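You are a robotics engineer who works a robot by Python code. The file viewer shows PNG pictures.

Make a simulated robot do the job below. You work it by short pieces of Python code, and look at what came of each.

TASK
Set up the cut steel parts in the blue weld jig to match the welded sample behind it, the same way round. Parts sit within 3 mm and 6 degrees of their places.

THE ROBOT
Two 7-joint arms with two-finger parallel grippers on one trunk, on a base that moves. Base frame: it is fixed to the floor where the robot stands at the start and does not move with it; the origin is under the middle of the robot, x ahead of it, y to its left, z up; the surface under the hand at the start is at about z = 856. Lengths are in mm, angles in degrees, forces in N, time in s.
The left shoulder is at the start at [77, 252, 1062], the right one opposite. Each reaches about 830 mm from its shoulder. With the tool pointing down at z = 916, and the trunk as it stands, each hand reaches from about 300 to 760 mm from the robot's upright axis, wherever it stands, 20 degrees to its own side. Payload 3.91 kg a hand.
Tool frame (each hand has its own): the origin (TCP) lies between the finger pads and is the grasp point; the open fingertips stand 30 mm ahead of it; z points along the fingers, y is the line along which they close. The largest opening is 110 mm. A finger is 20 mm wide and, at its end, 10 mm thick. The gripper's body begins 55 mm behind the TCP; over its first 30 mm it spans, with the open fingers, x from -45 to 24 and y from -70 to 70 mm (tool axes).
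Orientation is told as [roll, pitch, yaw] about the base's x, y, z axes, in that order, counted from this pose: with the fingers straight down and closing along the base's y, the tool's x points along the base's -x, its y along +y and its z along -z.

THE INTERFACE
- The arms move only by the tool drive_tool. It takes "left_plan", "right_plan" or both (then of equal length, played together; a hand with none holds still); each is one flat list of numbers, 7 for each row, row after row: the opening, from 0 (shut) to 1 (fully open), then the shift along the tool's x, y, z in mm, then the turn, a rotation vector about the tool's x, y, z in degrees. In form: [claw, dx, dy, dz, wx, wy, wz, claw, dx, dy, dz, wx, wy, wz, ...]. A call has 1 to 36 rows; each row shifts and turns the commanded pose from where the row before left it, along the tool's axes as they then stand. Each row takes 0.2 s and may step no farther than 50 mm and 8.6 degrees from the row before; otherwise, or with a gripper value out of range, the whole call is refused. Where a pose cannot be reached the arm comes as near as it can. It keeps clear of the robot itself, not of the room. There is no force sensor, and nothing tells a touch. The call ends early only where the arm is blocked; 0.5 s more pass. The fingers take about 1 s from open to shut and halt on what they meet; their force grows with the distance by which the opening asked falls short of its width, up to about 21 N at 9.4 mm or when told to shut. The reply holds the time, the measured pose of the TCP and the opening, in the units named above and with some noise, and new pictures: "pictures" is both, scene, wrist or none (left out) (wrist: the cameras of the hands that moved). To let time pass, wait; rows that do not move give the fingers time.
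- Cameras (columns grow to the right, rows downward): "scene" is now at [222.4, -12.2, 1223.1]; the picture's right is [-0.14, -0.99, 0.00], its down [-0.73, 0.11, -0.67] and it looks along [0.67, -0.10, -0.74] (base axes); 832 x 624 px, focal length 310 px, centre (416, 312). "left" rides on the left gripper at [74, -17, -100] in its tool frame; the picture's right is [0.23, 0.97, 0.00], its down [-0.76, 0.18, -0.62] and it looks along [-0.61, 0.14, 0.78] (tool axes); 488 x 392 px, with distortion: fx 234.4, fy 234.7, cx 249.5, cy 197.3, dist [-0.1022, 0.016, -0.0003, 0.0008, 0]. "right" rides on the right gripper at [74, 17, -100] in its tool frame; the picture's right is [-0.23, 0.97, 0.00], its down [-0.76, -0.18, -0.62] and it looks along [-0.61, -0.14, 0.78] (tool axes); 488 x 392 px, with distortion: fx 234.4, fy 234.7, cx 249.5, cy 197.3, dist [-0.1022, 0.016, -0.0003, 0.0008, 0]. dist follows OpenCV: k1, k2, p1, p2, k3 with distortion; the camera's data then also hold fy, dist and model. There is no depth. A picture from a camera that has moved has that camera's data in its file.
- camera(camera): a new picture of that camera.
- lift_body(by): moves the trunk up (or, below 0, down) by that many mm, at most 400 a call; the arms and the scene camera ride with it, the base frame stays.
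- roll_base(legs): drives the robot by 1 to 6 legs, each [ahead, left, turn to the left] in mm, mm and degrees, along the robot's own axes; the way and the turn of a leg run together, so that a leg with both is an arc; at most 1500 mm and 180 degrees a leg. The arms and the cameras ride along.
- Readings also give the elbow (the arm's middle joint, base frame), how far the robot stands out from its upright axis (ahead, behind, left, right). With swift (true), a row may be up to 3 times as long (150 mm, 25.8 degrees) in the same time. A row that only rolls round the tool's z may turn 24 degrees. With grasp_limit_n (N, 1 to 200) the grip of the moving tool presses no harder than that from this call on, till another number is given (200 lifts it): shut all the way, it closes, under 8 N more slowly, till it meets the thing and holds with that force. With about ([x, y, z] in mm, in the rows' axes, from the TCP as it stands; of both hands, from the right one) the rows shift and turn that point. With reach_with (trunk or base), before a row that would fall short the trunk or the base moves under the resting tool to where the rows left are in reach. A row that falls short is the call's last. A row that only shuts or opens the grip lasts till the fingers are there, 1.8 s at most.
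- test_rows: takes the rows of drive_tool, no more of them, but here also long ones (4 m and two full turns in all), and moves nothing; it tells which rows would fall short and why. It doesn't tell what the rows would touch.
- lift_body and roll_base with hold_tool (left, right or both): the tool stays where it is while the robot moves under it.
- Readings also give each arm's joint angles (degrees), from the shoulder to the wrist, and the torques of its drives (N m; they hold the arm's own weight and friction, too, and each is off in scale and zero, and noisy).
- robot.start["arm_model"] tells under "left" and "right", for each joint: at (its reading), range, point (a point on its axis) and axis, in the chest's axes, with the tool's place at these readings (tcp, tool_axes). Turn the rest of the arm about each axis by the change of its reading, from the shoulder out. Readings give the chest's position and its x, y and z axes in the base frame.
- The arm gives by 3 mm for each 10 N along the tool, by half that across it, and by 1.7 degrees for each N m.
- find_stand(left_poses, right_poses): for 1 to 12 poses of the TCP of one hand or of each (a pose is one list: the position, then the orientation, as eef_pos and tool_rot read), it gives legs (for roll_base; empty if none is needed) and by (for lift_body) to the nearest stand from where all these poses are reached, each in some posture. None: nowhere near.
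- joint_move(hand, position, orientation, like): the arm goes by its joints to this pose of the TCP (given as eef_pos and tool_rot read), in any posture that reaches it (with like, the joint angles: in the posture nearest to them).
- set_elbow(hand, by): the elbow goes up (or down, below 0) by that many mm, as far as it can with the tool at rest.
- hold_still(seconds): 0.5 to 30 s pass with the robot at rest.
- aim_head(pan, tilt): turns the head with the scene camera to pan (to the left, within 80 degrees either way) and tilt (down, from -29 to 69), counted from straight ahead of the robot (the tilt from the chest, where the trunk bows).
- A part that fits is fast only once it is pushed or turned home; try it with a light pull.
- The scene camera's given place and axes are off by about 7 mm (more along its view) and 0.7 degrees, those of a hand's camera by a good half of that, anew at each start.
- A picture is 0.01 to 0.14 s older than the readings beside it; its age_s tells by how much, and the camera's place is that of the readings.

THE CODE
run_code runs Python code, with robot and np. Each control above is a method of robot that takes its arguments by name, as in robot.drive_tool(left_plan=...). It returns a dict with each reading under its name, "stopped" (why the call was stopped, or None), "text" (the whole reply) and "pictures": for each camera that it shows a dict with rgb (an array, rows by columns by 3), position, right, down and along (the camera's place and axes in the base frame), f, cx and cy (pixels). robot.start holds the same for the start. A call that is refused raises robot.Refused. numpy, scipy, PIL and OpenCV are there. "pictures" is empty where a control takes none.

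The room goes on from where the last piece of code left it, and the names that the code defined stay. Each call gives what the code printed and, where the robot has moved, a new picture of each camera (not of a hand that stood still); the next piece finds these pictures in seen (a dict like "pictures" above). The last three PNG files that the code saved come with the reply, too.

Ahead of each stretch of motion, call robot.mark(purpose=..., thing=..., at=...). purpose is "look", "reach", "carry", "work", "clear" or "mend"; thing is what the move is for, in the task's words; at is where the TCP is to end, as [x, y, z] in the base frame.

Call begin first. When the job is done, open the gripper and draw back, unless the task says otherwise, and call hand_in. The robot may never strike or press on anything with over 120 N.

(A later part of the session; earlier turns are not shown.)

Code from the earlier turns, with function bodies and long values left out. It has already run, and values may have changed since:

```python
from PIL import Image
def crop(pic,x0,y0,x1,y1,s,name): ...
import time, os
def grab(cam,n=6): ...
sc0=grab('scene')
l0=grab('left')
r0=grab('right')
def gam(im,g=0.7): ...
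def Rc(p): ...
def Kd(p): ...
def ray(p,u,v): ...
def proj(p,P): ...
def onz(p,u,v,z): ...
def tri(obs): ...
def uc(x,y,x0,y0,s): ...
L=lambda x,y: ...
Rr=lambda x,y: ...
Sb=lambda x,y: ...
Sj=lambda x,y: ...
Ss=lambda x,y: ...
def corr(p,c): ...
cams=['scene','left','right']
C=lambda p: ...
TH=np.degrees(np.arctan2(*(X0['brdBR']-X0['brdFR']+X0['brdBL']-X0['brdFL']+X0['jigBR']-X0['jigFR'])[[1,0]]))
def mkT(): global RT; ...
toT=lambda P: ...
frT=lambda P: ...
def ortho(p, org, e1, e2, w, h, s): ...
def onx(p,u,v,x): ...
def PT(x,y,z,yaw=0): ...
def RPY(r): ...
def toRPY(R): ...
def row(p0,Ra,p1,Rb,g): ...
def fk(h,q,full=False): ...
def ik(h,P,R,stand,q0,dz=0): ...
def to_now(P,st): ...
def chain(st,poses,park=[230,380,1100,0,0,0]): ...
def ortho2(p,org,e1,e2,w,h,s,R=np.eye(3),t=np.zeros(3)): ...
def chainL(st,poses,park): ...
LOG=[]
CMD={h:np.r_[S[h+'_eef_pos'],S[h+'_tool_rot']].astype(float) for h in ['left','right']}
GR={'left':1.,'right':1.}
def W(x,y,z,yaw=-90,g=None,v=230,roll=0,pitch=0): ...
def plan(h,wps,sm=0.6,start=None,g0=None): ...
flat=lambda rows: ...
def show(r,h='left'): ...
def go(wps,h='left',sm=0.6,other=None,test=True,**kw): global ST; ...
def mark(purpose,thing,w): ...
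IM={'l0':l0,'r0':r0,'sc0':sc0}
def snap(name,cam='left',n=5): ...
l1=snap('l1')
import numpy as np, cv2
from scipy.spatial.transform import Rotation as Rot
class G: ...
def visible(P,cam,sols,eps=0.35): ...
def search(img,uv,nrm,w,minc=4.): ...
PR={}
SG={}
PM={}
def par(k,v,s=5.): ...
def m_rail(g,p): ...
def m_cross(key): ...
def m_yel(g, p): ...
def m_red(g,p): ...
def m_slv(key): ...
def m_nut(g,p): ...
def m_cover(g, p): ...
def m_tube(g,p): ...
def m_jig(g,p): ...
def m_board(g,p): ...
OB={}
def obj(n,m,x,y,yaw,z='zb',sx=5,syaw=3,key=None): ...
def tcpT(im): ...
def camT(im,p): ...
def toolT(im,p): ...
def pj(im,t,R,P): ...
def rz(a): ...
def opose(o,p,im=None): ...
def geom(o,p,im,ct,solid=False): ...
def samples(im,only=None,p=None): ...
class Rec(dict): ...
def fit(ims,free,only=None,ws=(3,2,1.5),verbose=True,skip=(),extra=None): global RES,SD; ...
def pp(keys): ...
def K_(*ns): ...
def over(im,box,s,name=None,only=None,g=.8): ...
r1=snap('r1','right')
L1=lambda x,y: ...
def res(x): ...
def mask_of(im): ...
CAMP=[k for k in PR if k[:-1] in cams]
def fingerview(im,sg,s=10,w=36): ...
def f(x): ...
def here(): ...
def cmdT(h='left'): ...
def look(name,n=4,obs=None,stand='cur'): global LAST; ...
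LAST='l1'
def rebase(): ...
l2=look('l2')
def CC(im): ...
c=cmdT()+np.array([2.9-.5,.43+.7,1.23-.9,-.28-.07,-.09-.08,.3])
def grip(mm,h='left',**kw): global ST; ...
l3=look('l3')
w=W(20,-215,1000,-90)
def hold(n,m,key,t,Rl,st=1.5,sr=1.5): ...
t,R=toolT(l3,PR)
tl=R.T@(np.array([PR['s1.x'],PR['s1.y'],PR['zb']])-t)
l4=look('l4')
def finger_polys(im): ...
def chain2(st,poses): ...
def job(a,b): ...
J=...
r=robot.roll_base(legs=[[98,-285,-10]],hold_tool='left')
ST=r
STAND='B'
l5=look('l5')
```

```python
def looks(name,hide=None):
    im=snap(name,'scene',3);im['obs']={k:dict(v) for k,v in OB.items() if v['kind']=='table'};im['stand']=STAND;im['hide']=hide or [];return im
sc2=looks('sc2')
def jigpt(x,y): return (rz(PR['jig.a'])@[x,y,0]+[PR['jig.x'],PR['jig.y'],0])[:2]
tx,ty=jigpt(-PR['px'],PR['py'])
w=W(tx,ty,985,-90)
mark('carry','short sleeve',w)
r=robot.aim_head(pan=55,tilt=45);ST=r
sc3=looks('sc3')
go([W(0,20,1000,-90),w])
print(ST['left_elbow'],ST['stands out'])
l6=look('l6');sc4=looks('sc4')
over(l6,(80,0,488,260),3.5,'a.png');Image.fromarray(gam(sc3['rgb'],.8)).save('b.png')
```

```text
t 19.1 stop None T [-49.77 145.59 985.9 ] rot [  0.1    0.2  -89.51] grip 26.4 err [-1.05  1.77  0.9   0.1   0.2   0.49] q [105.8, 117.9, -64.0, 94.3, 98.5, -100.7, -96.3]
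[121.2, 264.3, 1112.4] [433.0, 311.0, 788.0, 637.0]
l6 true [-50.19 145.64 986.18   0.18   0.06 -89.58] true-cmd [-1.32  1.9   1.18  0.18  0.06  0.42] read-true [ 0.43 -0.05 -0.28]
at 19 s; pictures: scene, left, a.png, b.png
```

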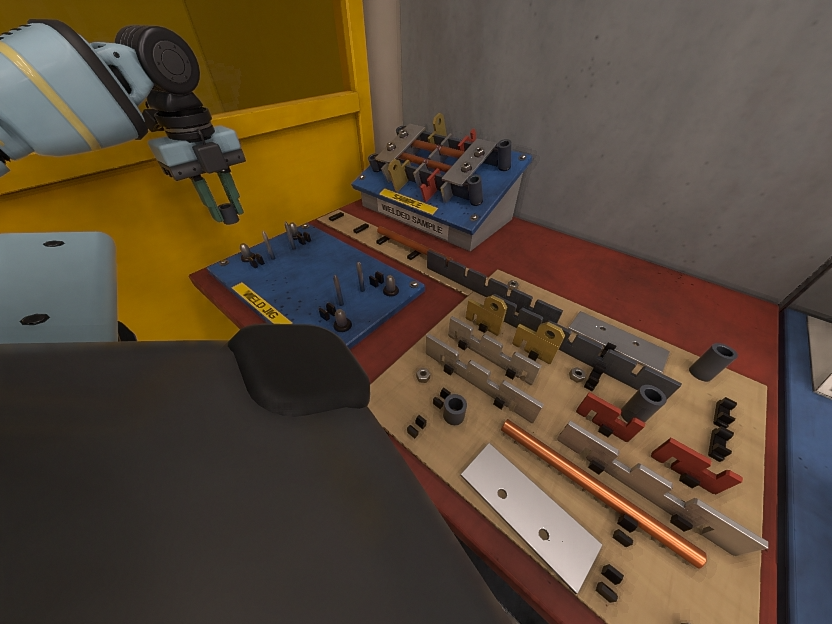

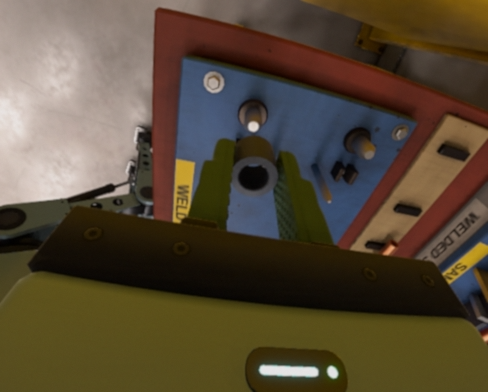

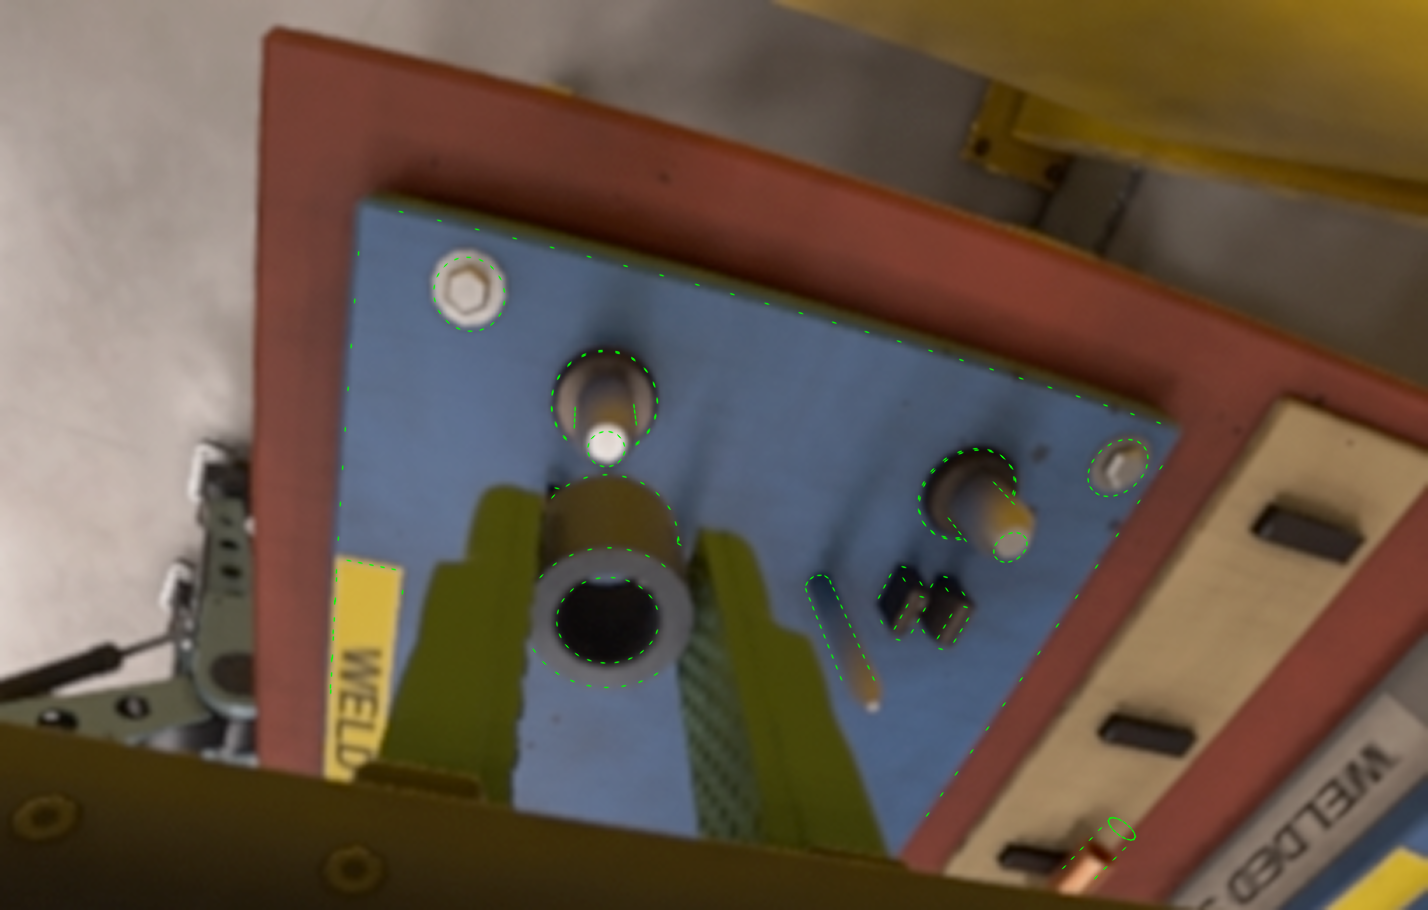

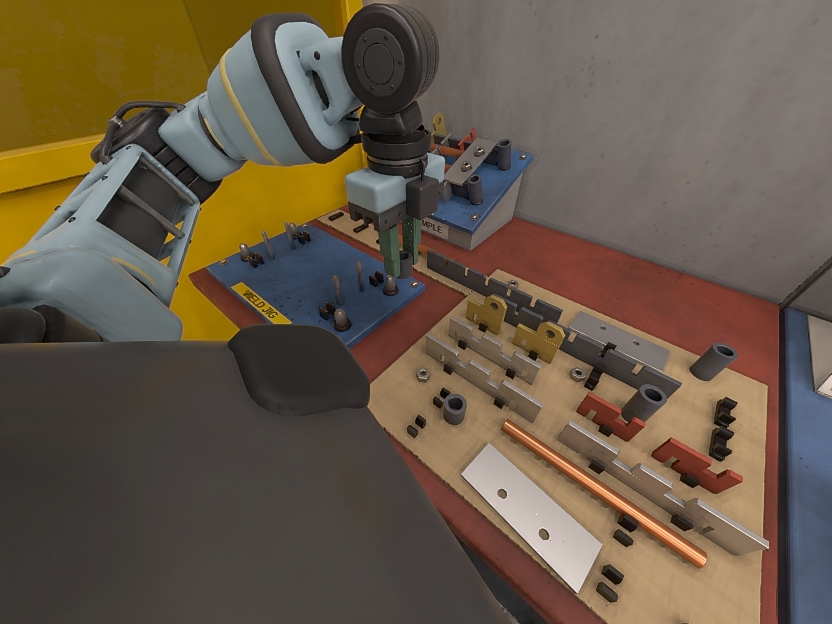

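```python
BODY=[(0,335),(230,335),(250,320),(335,322),(372,375),(375,410),(520,624),(0,624)]
sc3['hide']=[BODY,[(0,230),(130,90),(260,5),(445,0),(450,190),(425,280),(385,282),(345,200),(250,175),(185,290),(185,345),(0,345)]]
sc4['hide']=[BODY,[(0,10),(205,20),(250,150),(245,228),(215,228),(150,150),(0,175)],[(0,228),(120,228),(140,345),(0,345)]]
PR['t2.y']=PM['t2.y']=-88;PR['t2.a']=0;PR['t2.x']=201
PR['cH']=PM['cH']=4;par('cR2',12.5,1.5)
import inspect
def m_jig(g,p):
    g.prism_z([(p['jx0'],-p['jy']),(p['jx1'],-p['jy']),(p['jx1'],p['jy']),(p['jx0'],p['jy'])],-14,0,[24,30],'j',bottom=False,vert=0)
    g.prism_z([(p['lx0'],-p['ly']),(p['lx1'],-p['ly']),(p['lx1'],p['ly']),(p['lx0'],p['ly'])],0,0,[5,20],'lab',bottom=False,vert=0,solid=False)
    for a in(1,-1):
      for b in(1,-1):
        c=np.array([a*p['px'],b*p['py'],0]);z=np.array([0,0,1.])
        g.circle(c,p['cR'],20,'colb');g.circle(c+z*p['cH'],p['cR2'],20,'colt');g.cyl_solid(c,p['cR'],0,p['cH']-1)
        g.sil(c+z*p['cH'],c+z*p['pH1'],p['pr'],4,'pin');g.circle(c+z*p['pH'],p['pr2'],16,'pint');g.cyl_solid(c,p['pr'],0,p['pH1']+4)
        c=np.array([a*p['ph'],b*p['qy'],0]);g.sil(c,c+z*(p['qH']-7),p['qr'],10,'thin');g.circle(c,p['qr'],10,'thinb');g.cyl_solid(c,p['qr'],0,p['qH']-3)
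        g.circle((a*p['bx'],b*p['by'],1.5),p['bR'],18,'bolt')
        for s_ in(1,-1):
            x0=a*p['px']+s_*p['fg'];x1=x0+s_*p['fw'];g.prism_z([(x0,b*p['fy0']),(x1,b*p['fy0']),(x1,b*p['fy1']),(x0,b*p['fy1'])],0,p['fH'],[1,3],'f',vert=1)
OB['jig']['m']=m_jig
for im in IM.values():
    im['obs']['jig']['m']=m_jig;im.pop('mask',None)
ALL=[sc0,l0,r0,l1,r1,l2,l4,l5,l6,sc2,sc4]
for im in [l1,l2,l4,l5,l6]: im['w']=2
fit(ALL,set(PR),ws=(2.5,2,1.5,1.5))
DIMS=[k for k in PR if '.' not in k and k[:-1] not in cams]
pp(CAMP);pp(DIMS);pp(K_('jig','B','s1h','t1','t2','railA','railB'))
print({im['name']:np.round(np.mean([v[1] for k,v in RES.items() if k[0]==im['name']]),2) for im in ALL})
Image.fromarray(np.vstack([over(l6,(190,60,420,220),6),over(sc0,(190,290,420,430),6)])).save('a.png')
```

```text
n 15372 median 0.24
scene0=7.28(0.11)  scene1=1.56(0.29)  scene2=10.49(0.25)  scene3=0.95(0.02)  scene4=0.22(0.01)  scene5=0.25(0.01)  left0=-1.95(0.10)  left1=1.72(0.24)  left2=0.90(0.27)  left3=-0.07(0.02)  left4=0.09(0.01)  left5=0.06(0.01)  right0=-0.68(0.27)  right1=-3.80(0.43)  right2=10.34(0.28)  right3=0.40(0.04)  right4=-0.07(0.03)  right5=-0.16(0.02)
zb=856.91(0.35)  zj=867.24(0.36)  th=6.32(0.05)  H=39.11(0.07)  rL=129.78(0.09)  rp=42.43(0.04)  rn=3.93(0.05)  rd=20.35(0.14)  xL=84.86(0.07)  xS=69.90(0.09)  xs=54.91(0.08)  xsw=3.66(0.06)  xsd=20.20(0.16)  xt=24.04(0.06)  xtw=8.78(0.06)  xtd=16.76(0.13)  li=16.02(0.10)  lo=44.89(0.10)  ye=10.76(0.13)  yH=66.34(0.13)  yc=7.86(0.15)  yhz=53.15(0.15)  yhr=6.46(0.08)  r1=20.69(0.17)  r2=33.23(0.15)  rH=39.35(0.18)  rnd=16.31(0.26)  sR=13.35(0.03)  sr=8.49(0.03)  sH1=27.45(0.12)  sH2=49.25(0.17)  nR=9.91(0.06)  nr=3.91(0.06)  nH=9.58(0.12)  pL=65.99(0.08)  pa=16.81(0.13)  pb=32.84(0.14)  pt=3.50(0.17)  phr=4.38(0.07)  ph=24.05(0.07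)  tR=5.97(0.05)  tL=99.18(0.15)  jx0=-123.40(0.11)  jx1=108.75(0.13)  jy=179.51(0.08)  lx0=-123.24(0.13)  lx1=-102.40(0.14)  ly=80.19(0.19)  px=54.96(0.04)  py=144.84(0.05)  pr=7.88(0.09)  pH=31.80(0.15)  pr2=4.45(0.05)  pH1=22.00(3.00)  cR=14.24(0.08)  cH=1.20(0.19)  qy=104.64(0.10)  qr=3.89(0.07)  qH=62.00(2.00)  bx=94.71(0.08)  by=164.91(0.07)  bR=8.84(0.05)  fy0=101.87(0.20)  fy1=117.77(0.14)  fg=4.99(0.16)  fw=5.32(0.20)  fH=17.54(0.18)  bw=206.86(0.07)  bd=189.60(0.10)  cR2=14.45(0.05)
jig.x=6.42(0.08)  jig.y=0.60(0.07)  jig.a=0.14(0.02)  railA.x=171.37(0.09)  railA.y=-270.53(0.10)  railA.a=0.23(0.05)  railB.x=137.91(0.12)  railB.y=-430.17(0.11)  railB.a=0.04(0.06)  t1.x=-24.71(0.12)  t1.y=-518.32(0.18)  t1.a=0.22(0.07)  t2.x=201.00(0.16)  t2.y=-87.89(0.25)  t2.a=0.30(0.15)  s1h.x=0.47(0.28)  s1h.y=0.34(0.17)  s1h.z=36.61(0.51)  s1h.rx=-0.80(0.29)  s1h.ry=-0.20(0.31)  s1h.a=-0.00(1.50)  B.x=-0.43(0.05)  B.y=-0.40(0.05)  B.z=-0.18(0.08)  B.a=-0.02(0.01)  B.rx=-0.00(0.02)  B.ry=-0.10(0.02)
{'sc0': np.float64(0.24), 'l0': np.float64(0.33), 'r0': np.float64(0.29), 'l1': np.float64(0.33), 'r1': np.float64(0.27), 'l2': np.float64(0.34), 'l4': np.float64(0.48), 'l5': np.float64(0.3), 'l6': np.float64(0.28), 'sc2': np.float64(0.23), 'sc4': np.float64(0.28)}
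at 19 s; pictures: a.png
```

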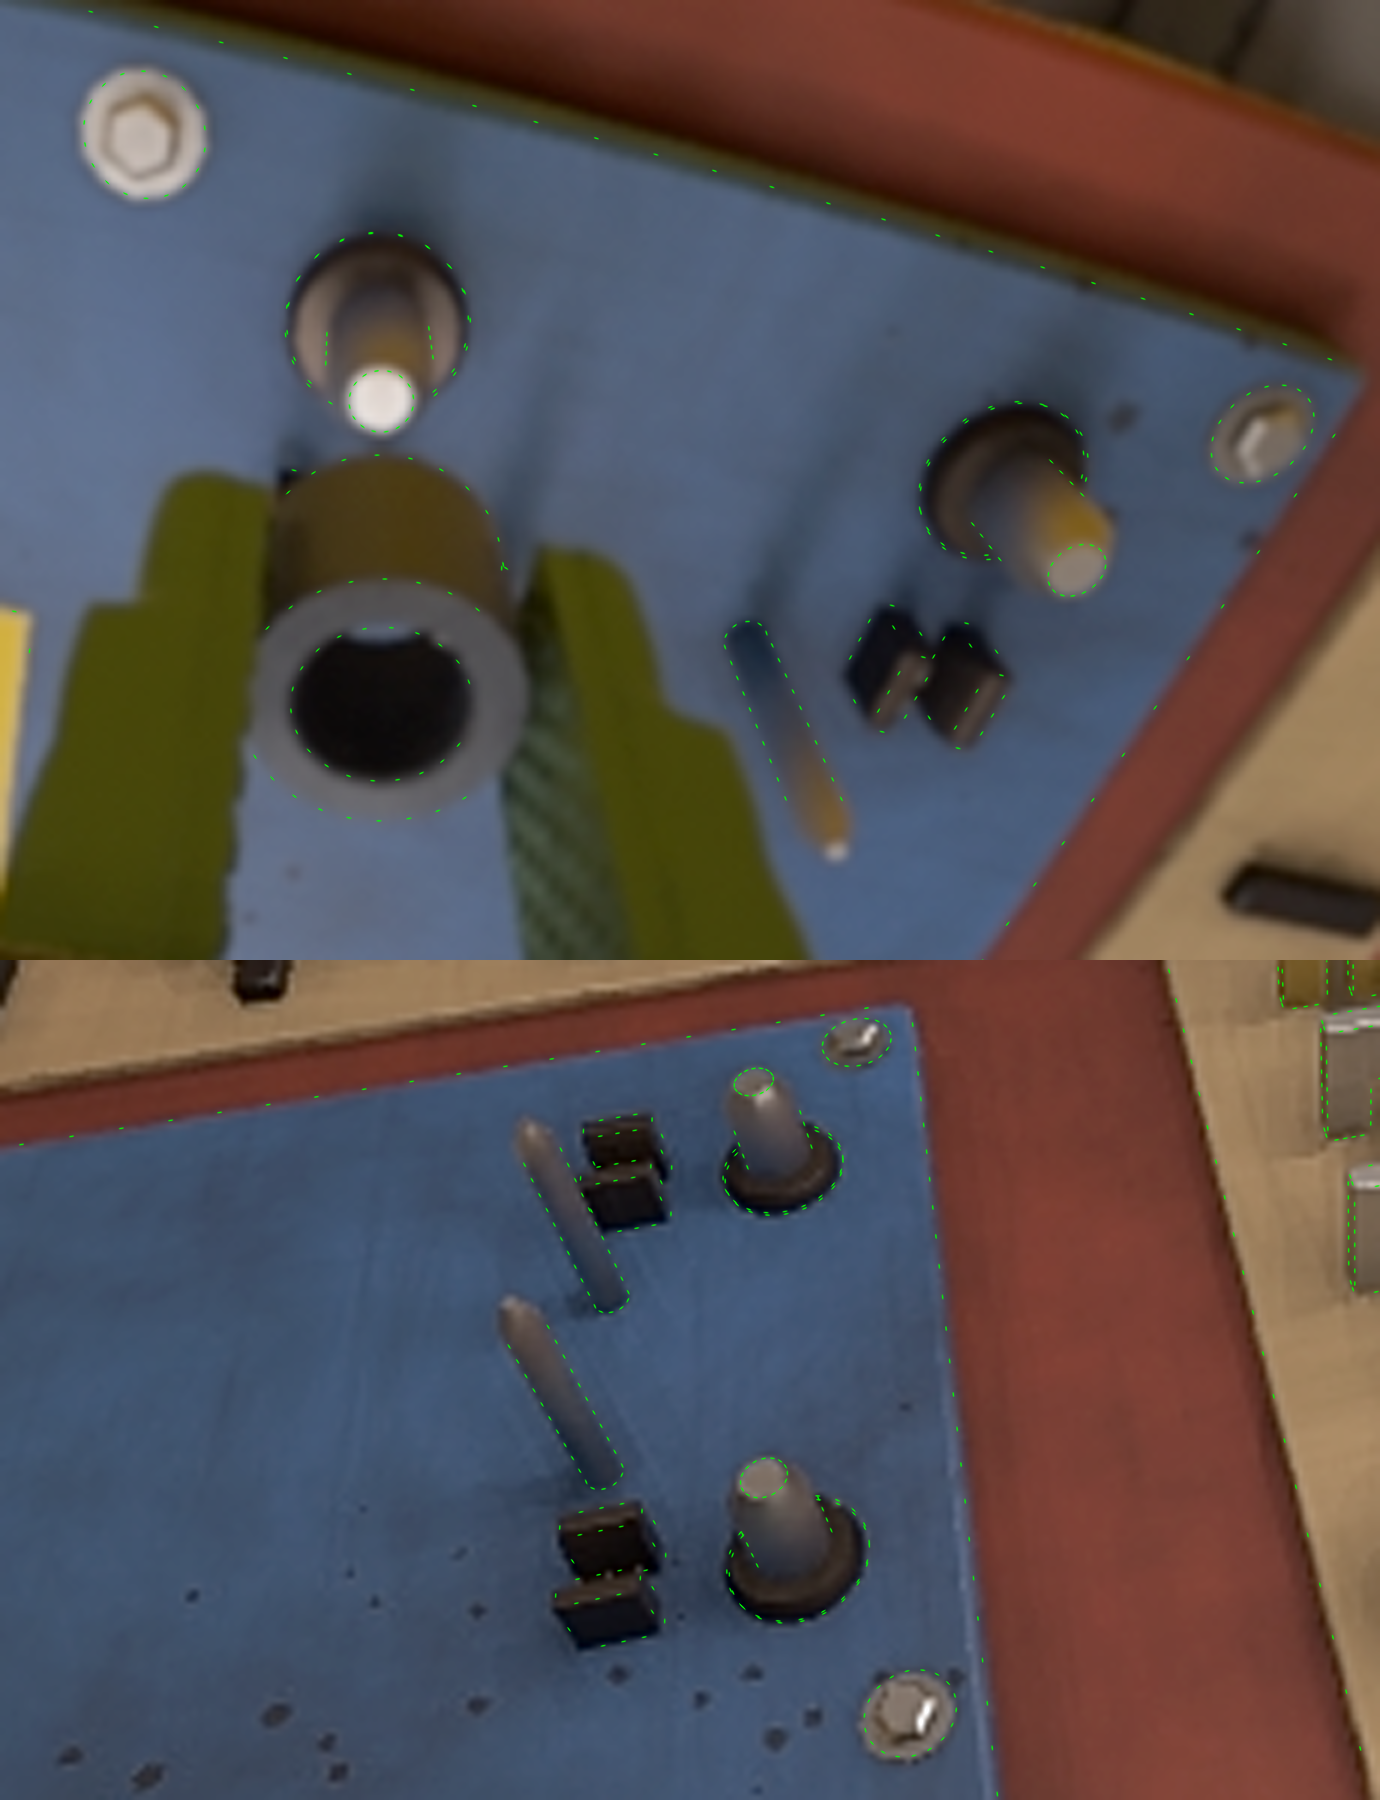

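```python
def shiftcmd(e):
    c=cmdT()+np.array(e,float);CMD['left']=np.r_[frT(c[:3]),c[3],c[4],c[5]+TH]
shiftcmd([-.8,1.8,1.15,.2,.08,.44])
def toB(P):   # model (table) point -> the point to command from stand B
    k='B';Rz=Rot.from_rotvec(np.radians([PR[k+'.rx'],PR[k+'.ry'],PR[k+'.a']])).as_matrix();c0=np.array([0,-200,870.])
    return Rz.T@(np.array(P,float)-c0-[PR[k+'.x'],PR[k+'.y'],PR[k+'.z']])+c0
def WB(x,y,z,yaw=-90,**k):
    q=toB([x,y,z]);return W(q[0],q[1],q[2],yaw-PR['B.a'],**k)
def tcp_for(key,X,yaw,roll=0,pitch=0):
    R=RPY([roll,pitch,yaw]);return np.array(X,float)-R@np.array([PR[key+'.x'],PR[key+'.y'],PR[key+'.z']])
tx,ty=jigpt(-PR['px'],PR['py'])
P=tcp_for('s1h',[tx,ty,PR['zj']+3+1.2],-90);print(P)
w=WB(*P,-90,v=45);mark('carry','short sleeve',w)
go([WB(P[0],P[1],942,-90,v=110),w],sm=.4)
l7=look('l7');print(ST['left_joint torques'])
over(l7,(150,70,420,240),5,'a.png');
```

```text
[-49.23 144.83 908.05]
t 21.2 stop None T [-50.21 147.53 910.3 ] rot [  0.3    0.1  -90.01] grip 26.4 err [-1.57  2.19  1.98  0.3   0.1  -0.03] q [106.6, 119.2, -76.7, 97.5, 97.4, -88.2, -96.7]
l7 true [-50.04 143.85 910.71   0.27   0.14 -90.1 ] true-cmd [-1.22 -1.37  2.39  0.27  0.14 -0.12] read-true [-0.16  3.68 -0.41]
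[-1.82, 5.47, 5.88, -0.74, -0.06, -0.75, -0.03]
at 21 s; pictures: scene, left, a.png
```

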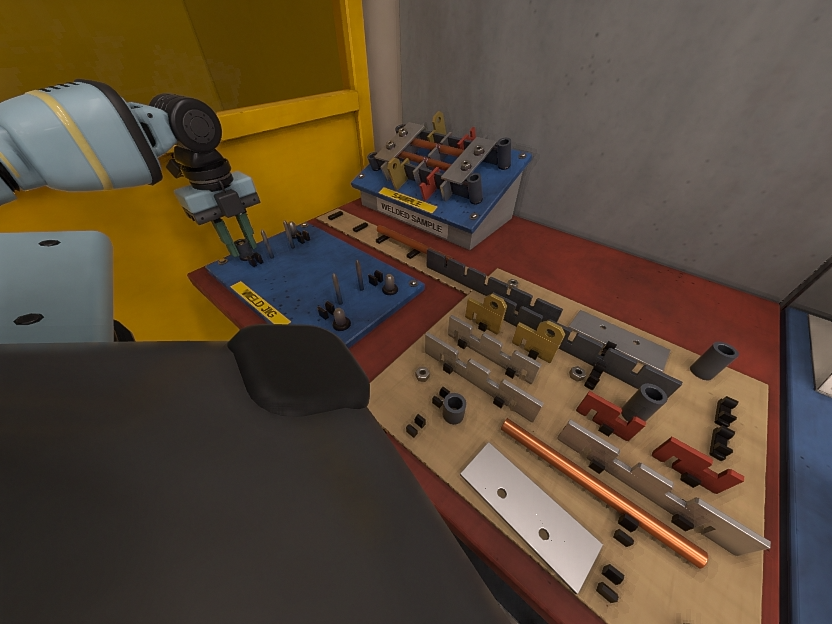

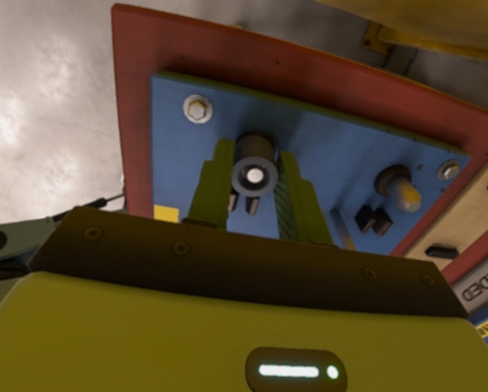

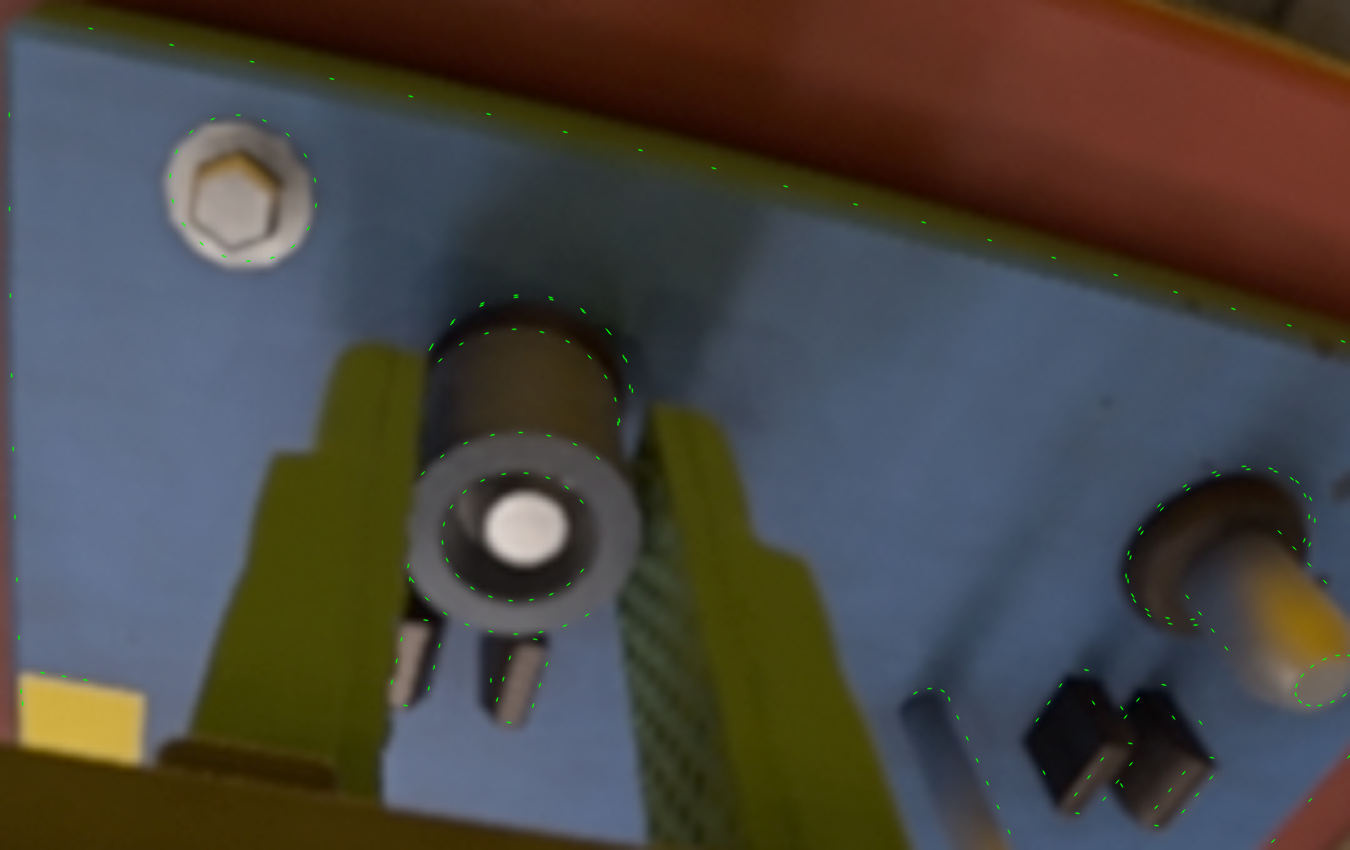

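```python
def CW(dz=0,**k):
    c=cmdT();return W(c[0],c[1],c[2]+dz,c[5],roll=c[3],pitch=c[4],**k)
mark('clear','short sleeve',CW(70))
grip(40)
OB.pop('s1');obj('s1',m_slv('sH1'),tx,ty,0,z=lambda p:p['zj']+p['cz'],sx=1,key='s1j');par('cz',3,1)
l8=look('l8')
w=WB(PR['railA.x'],PR['railA.y'],950,-90,g=26)
mark('reach','rail',w)
go([CW(75,v=170),WB(60,-20,990,-90),WB(PR['railA.x'],PR['railA.y'],985,-90,g=26),w])
l9=look('l9');sc5=looks('sc5',[BODY])
Image.fromarray(np.vstack([over(l8,(150,70,450,240),4.5),over(l9,(120,20,420,240),4.5)])).save('a.png')
```

```text
t 21.7 stop None T [-51.88 147.87 908.3 ] rot [ -0.1   -0.2  -90.11] grip 40.3 err [-3.27  2.39 -0.02 -0.1  -0.2  -0.13] q [106.6, 119.1, -77.1, 97.2, 97.6, -88.2, -96.9]
l8 true [-52.66 145.44 909.24  -0.01  -0.11 -90.01] true-cmd [-3.83  0.22  0.92 -0.01 -0.11 -0.03] read-true [ 0.78  2.43 -0.94]
t 25.6 stop None T [ 171.13 -270.4   951.2 ] rot [ -0.2    0.2  -89.91] grip 26.7 err [-0.8  -0.39  1.31 -0.2   0.2   0.07] q [119.0, 55.0, -72.6, 94.2, 89.3, -105.1, -36.8]
l9 true [ 170.05 -270.99  949.89   -0.11    0.22  -89.88] true-cmd [-1.92 -0.91 -0.   -0.11  0.22  0.1 ] read-true [1.08 0.59 1.31]
at 26 s; pictures: scene, left, a.png
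```

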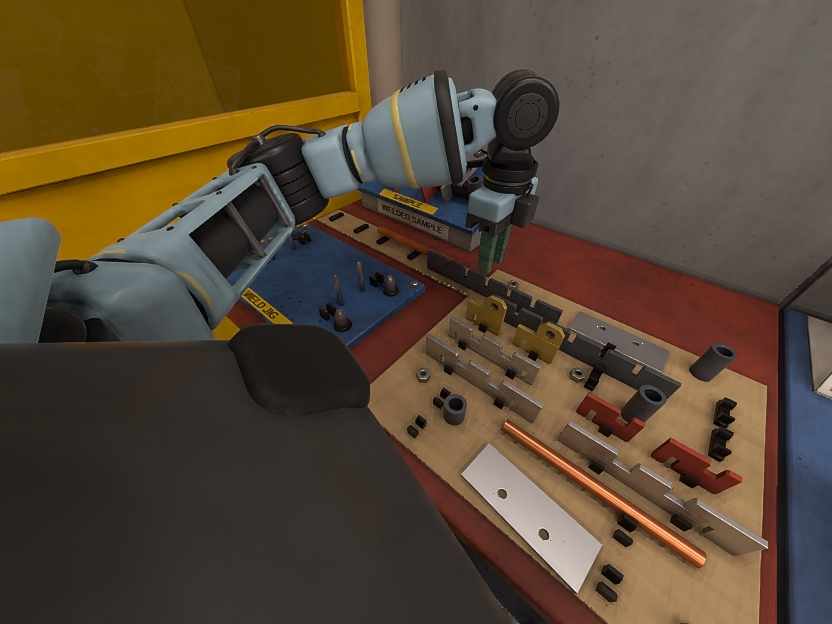

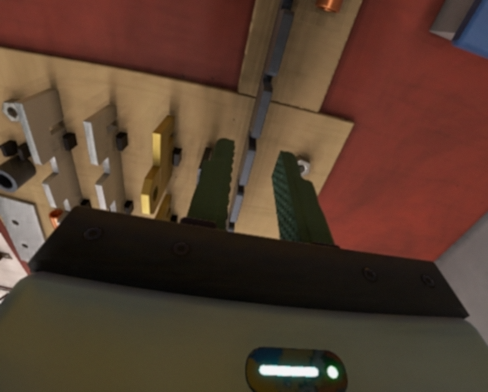

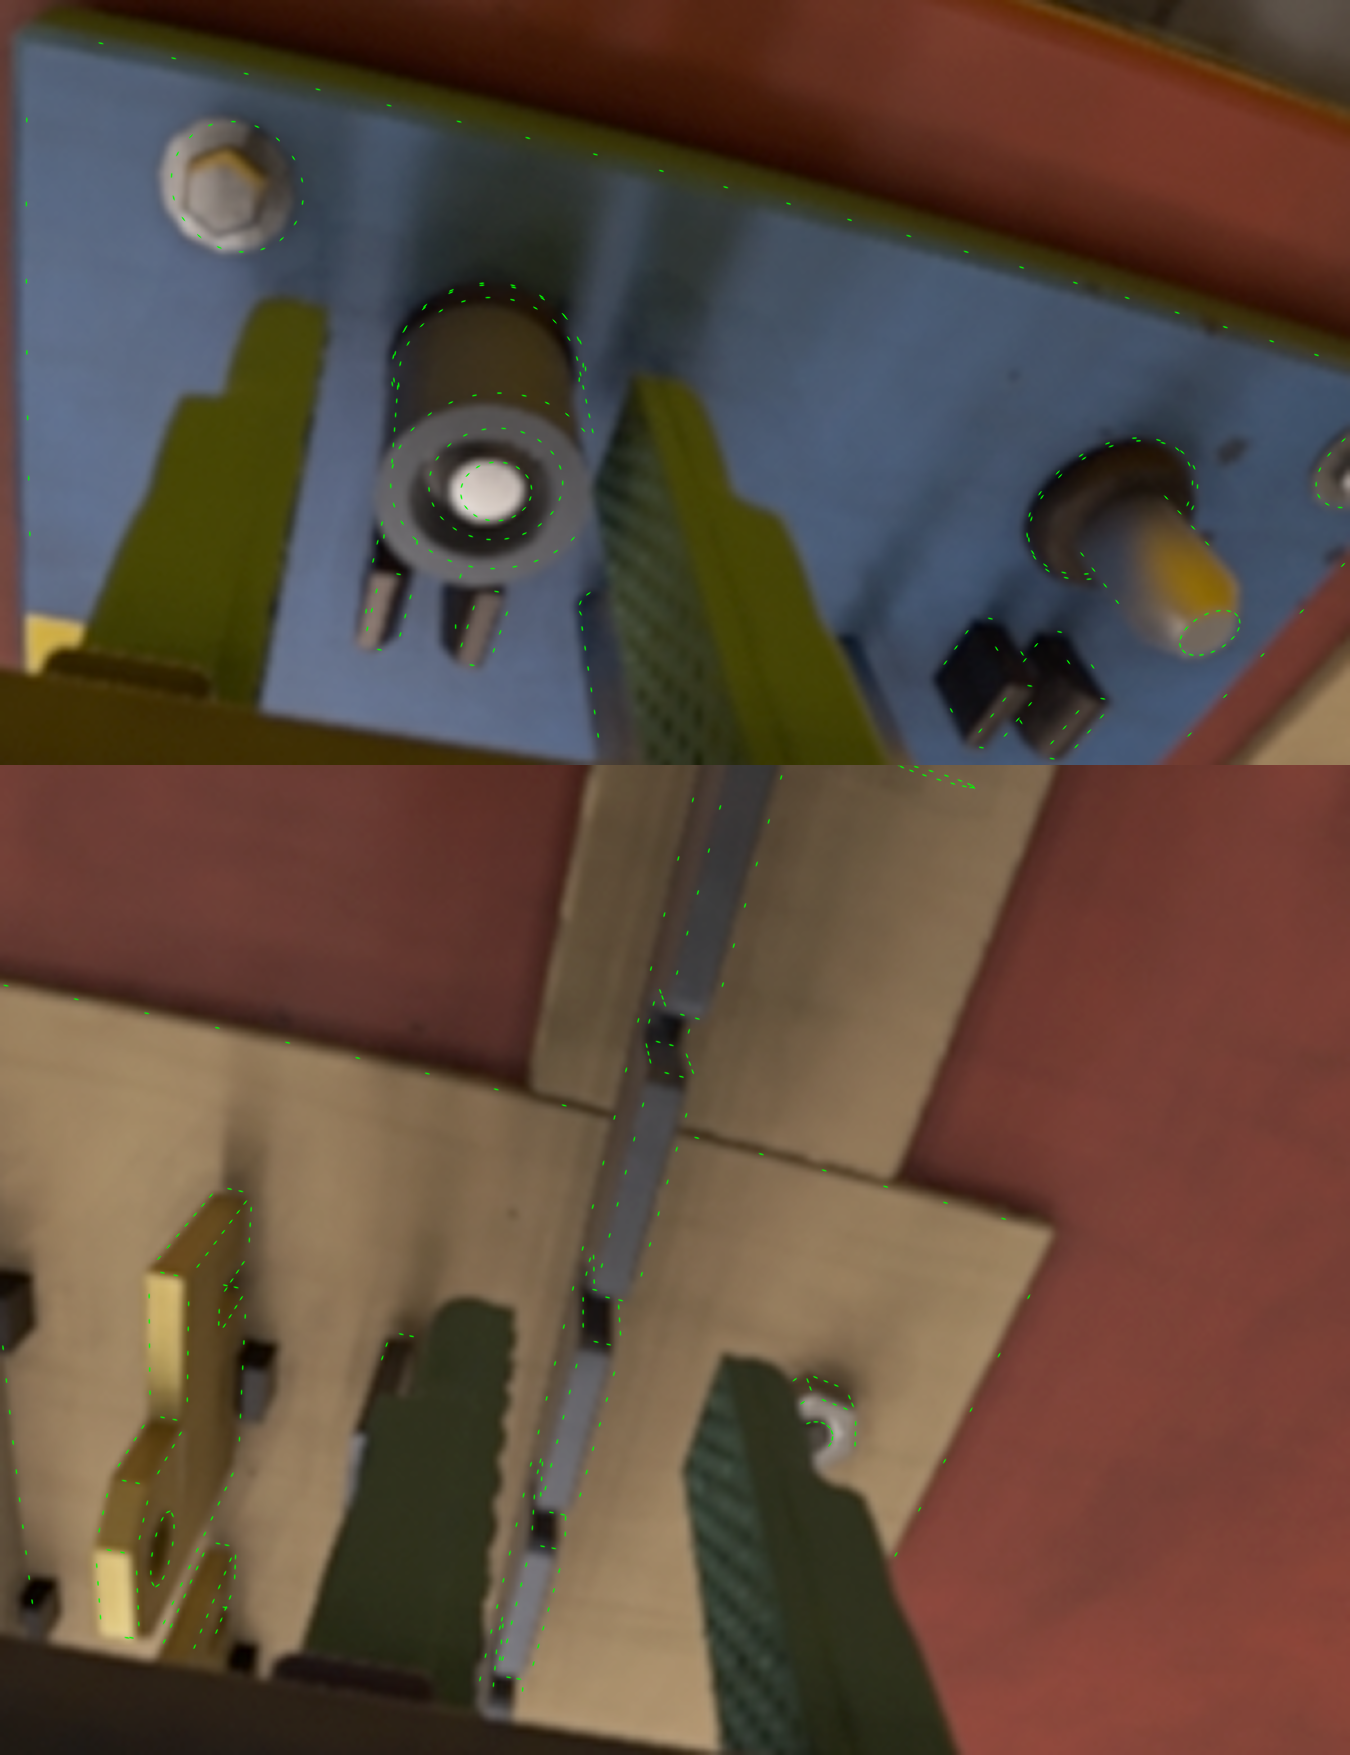

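```python
def _adj(im,p,t,R):
    n=im['name']
    if n+'.x' in p:
        c0=im.get('piv')
        if c0 is None: c0=im['piv']=(tcpT(im)[0] if im['cam']=='left' else toT(im['position']))
        Rz=Rot.from_rotvec(np.radians([p[n+'.rx'],p[n+'.ry'],p[n+'.a']])).as_matrix();t=Rz@(t-c0)+c0+[p[n+'.x'],p[n+'.y'],p[n+'.z']];R=Rz@R
    return t,R
def camT(im,p):
    c=im['cam']
    if 'R_' not in im: im['R_']=RT.T@Rc(im);im['t_']=toT(im['position'])
    R=im['R_'];t=im['t_']+R@np.array([p[c+'0'],p[c+'1'],p[c+'2']]);R=R@Rot.from_rotvec(np.radians([p[c+'3'],p[c+'4'],p[c+'5']])).as_matrix()
    return _adj(im,p,t,R)
def toolT(im,p):
    if 'tool_' not in im: im['tool_']=tcpT(im)
    return _adj(im,p,*im['tool_'])
def freepose(im,s=1.,r=.12):
    for a in 'xyz': par(im['name']+'.'+a,0,s)
    for a in('rx','ry','a'): par(im['name']+'.'+a,0,r)
for k in K_('B'): PR[k]=0
HS=[l0,l1,l2,l4,l5,l6,l7,l8,l9]
for im in HS+[sc0,sc2,sc4,r0,r1]: freepose(im)
for im in [l7,l8,l9]: im['w']=2
ALL=HS+[sc0,sc2,sc4,r0,r1]
t=time.time();fit(ALL,set(PR),ws=(3,2,1.5,1.5));print(time.time()-t)
pp(CAMP);pp(['zb','zj','cz','px','py','rL','rp','xs','H','th','jig.x','jig.y','jig.a','railA.x','railA.y'])
for im in ALL:
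    n=im['name'];d=np.array([PR[n+'.'+a] for a in('x','y','z','rx','ry','a')])
    s_=f"{n} {d} res {np.mean([v[1] for k,v in RES.items() if k[0]==n]):.2f}"
    if im['cam']=='left':
        t,R=tcpT(im);s_+=f" read-cam {toT(im['tcp'][:3])-t} {im['tcp'][3:]-[0,0,TH]-toRPY(R)}"
    print(s_)
```

```text
n 15945 median 0.2
36.523451805114746
scene0=8.00(0.74)  scene1=1.56(0.77)  scene2=10.66(0.82)  scene3=0.89(0.07)  scene4=0.18(0.08)  scene5=0.17(0.08)  left0=-2.43(0.26)  left1=2.55(0.32)  left2=1.94(0.48)  left3=0.16(0.05)  left4=0.19(0.06)  left5=0.10(0.07)  right0=-0.53(0.90)  right1=-2.53(0.91)  right2=10.14(0.93)  right3=0.46(0.09)  right4=-0.10(0.10)  right5=-0.29(0.10)
zb=856.35(0.60)  zj=866.33(0.60)  cz=6.24(0.50)  px=55.02(0.07)  py=144.90(0.17)  rL=129.77(0.17)  rp=42.47(0.06)  xs=54.91(0.10)  H=39.41(0.08)  th=6.18(0.04)  jig.x=6.60(0.38)  jig.y=0.41(0.41)  jig.a=0.12(0.06)  railA.x=171.02(0.48)  railA.y=-270.76(0.49)
l0 [ 1.08 -0.66  1.6   0.02  0.12 -0.02] res 0.29 read-cam [ 0.52 -0.74  0.91] [0.07 0.08 0.02]
l1 [ 0.53 -0.4  -0.05 -0.11  0.1  -0.02] res 0.31 read-cam [ 1.21  0.52 -0.07] [ 0.12 -0.09 -0.01]
l2 [-0.1   0.28  0.06 -0.05 -0.08  0.07] res 0.22 read-cam [0.35 1.62 0.39] [0.04 0.03 0.07]
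l4 [-0.23  0.7   0.17  0.06  0.03 -0.08] res 0.24 read-cam [ 0.84  1.2  -0.81] [ 0.11  0.09 -0.03]
l5 [-0.01 -0.44  0.14 -0.02  0.12 -0.03] res 0.20 read-cam [ 0.73  0.02 -0.15] [-0.17  0.1   0.03]
l6 [-0.22 -0.22 -0.38  0.04 -0.05  0.03] res 0.45 read-cam [ 0.43 -0.05 -0.28] [-0.08  0.14  0.07]
l7 [ 0.12  1.36 -0.01  0.04 -0.08  0.04] res 0.26 read-cam [-0.16  3.68 -0.41] [ 0.03 -0.04  0.09]
l8 [ 0.93  0.22 -0.84 -0.   -0.04 -0.  ] res 0.25 read-cam [ 0.78  2.43 -0.94] [-0.09 -0.09 -0.1 ]
l9 [-0.23  0.16  0.79 -0.05 -0.01  0.02] res 0.33 read-cam [1.08 0.59 1.31] [-0.09 -0.02 -0.03]
sc0 [ 0.48 -0.38 -0.06 -0.   -0.01 -0.02] res 0.20
sc2 [ 0.35 -0.65  0.05 -0.   -0.01  0.02] res 0.21
sc4 [-0.9  -0.47 -0.32  0.02 -0.02 -0.02] res 0.23
r0 [ 0.07  0.19 -0.83  0.    0.04 -0.02] res 0.27
r1 [ 0.32 -0.39 -0.24 -0.02  0.03  0.04] res 0.26
at 26 s; pictures: none, as the robot has not moved
```

```python
PR['cH']=PM['cH']=5.5;SG['cH']=.3;PR['cR2']=PM['cR2']=13;SG['cR2']=.5
def truep(im=None):
    im=im or IM[LAST];t,R=toolT(im,PR);o=toRPY(R);o[2]+=360*round((cmdT()[5]-o[2])/360);return np.r_[t,o]
def rebase(k=1.):
    e=truep()-cmdT();shiftcmd(k*e);print('rebase',e)
def look(name,n=4,do=True,free=(),ws=(3,2,1.5),only=None):
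    global LAST
    im=snap(name,'left',n);im['obs']={k:dict(v) for k,v in OB.items()};im['w']=2;LAST=name
    freepose(im,.6,.08);t,R=tcpT(im);d=(toT(im['tcp'][:3])-t-[.6,.6,0])/3
    for a,v in zip('xyz',d): PR[f'{name}.{a}']=PM[f'{name}.{a}']=v
    if do: fit([im],set(K_(name))|set(free),ws=ws,only=only,verbose=False)
    print(name,'true',truep(im),'true-cmd',truep(im)-cmdT(),'adj',np.array([PR[name+'.'+a] for a in('x','y','z','rx','ry','a')]),'res',{k[1]:v for k,v in RES.items() if v[0]>25} if do else '')
    return im
rebase()
w=W(PR['railA.x'],PR['railA.y'],PR['zb']+8+30,-90+PR['railA.a'],v=90);mark('reach','rail',w)
go([W(PR['railA.x'],PR['railA.y'],930,-90+PR['railA.a'],v=90),w],sm=.4)
l10=look('l10')
over(l10,(120,0,420,240),4.5,'a.png');
```

```text
rebase [-2.15 -0.75  0.79 -0.1   0.17  0.11]
t 27.1 stop None T [ 171.29 -269.71  894.2 ] rot [  0.1   -0.4  -89.91] grip 26.7 err [ 0.18  1.07 -0.15  0.1  -0.4  -0.03] q [112.7, 56.2, -73.6, 95.6, 85.6, -98.6, -37.3]
l10 true [ 171.5  -270.22  893.6     0.21   -0.26  -89.92] true-cmd [ 0.47  0.55 -0.76  0.21 -0.26 -0.04] adj [ 1.09  0.74 -0.57 -0.03 -0.   -0.07] res {'railA': (65, 0.16), 'xA': (36, 0.36), 'xS': (56, 0.23), 'y1': (37, 0.18)}
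at 27 s; pictures: scene, left, a.png
```

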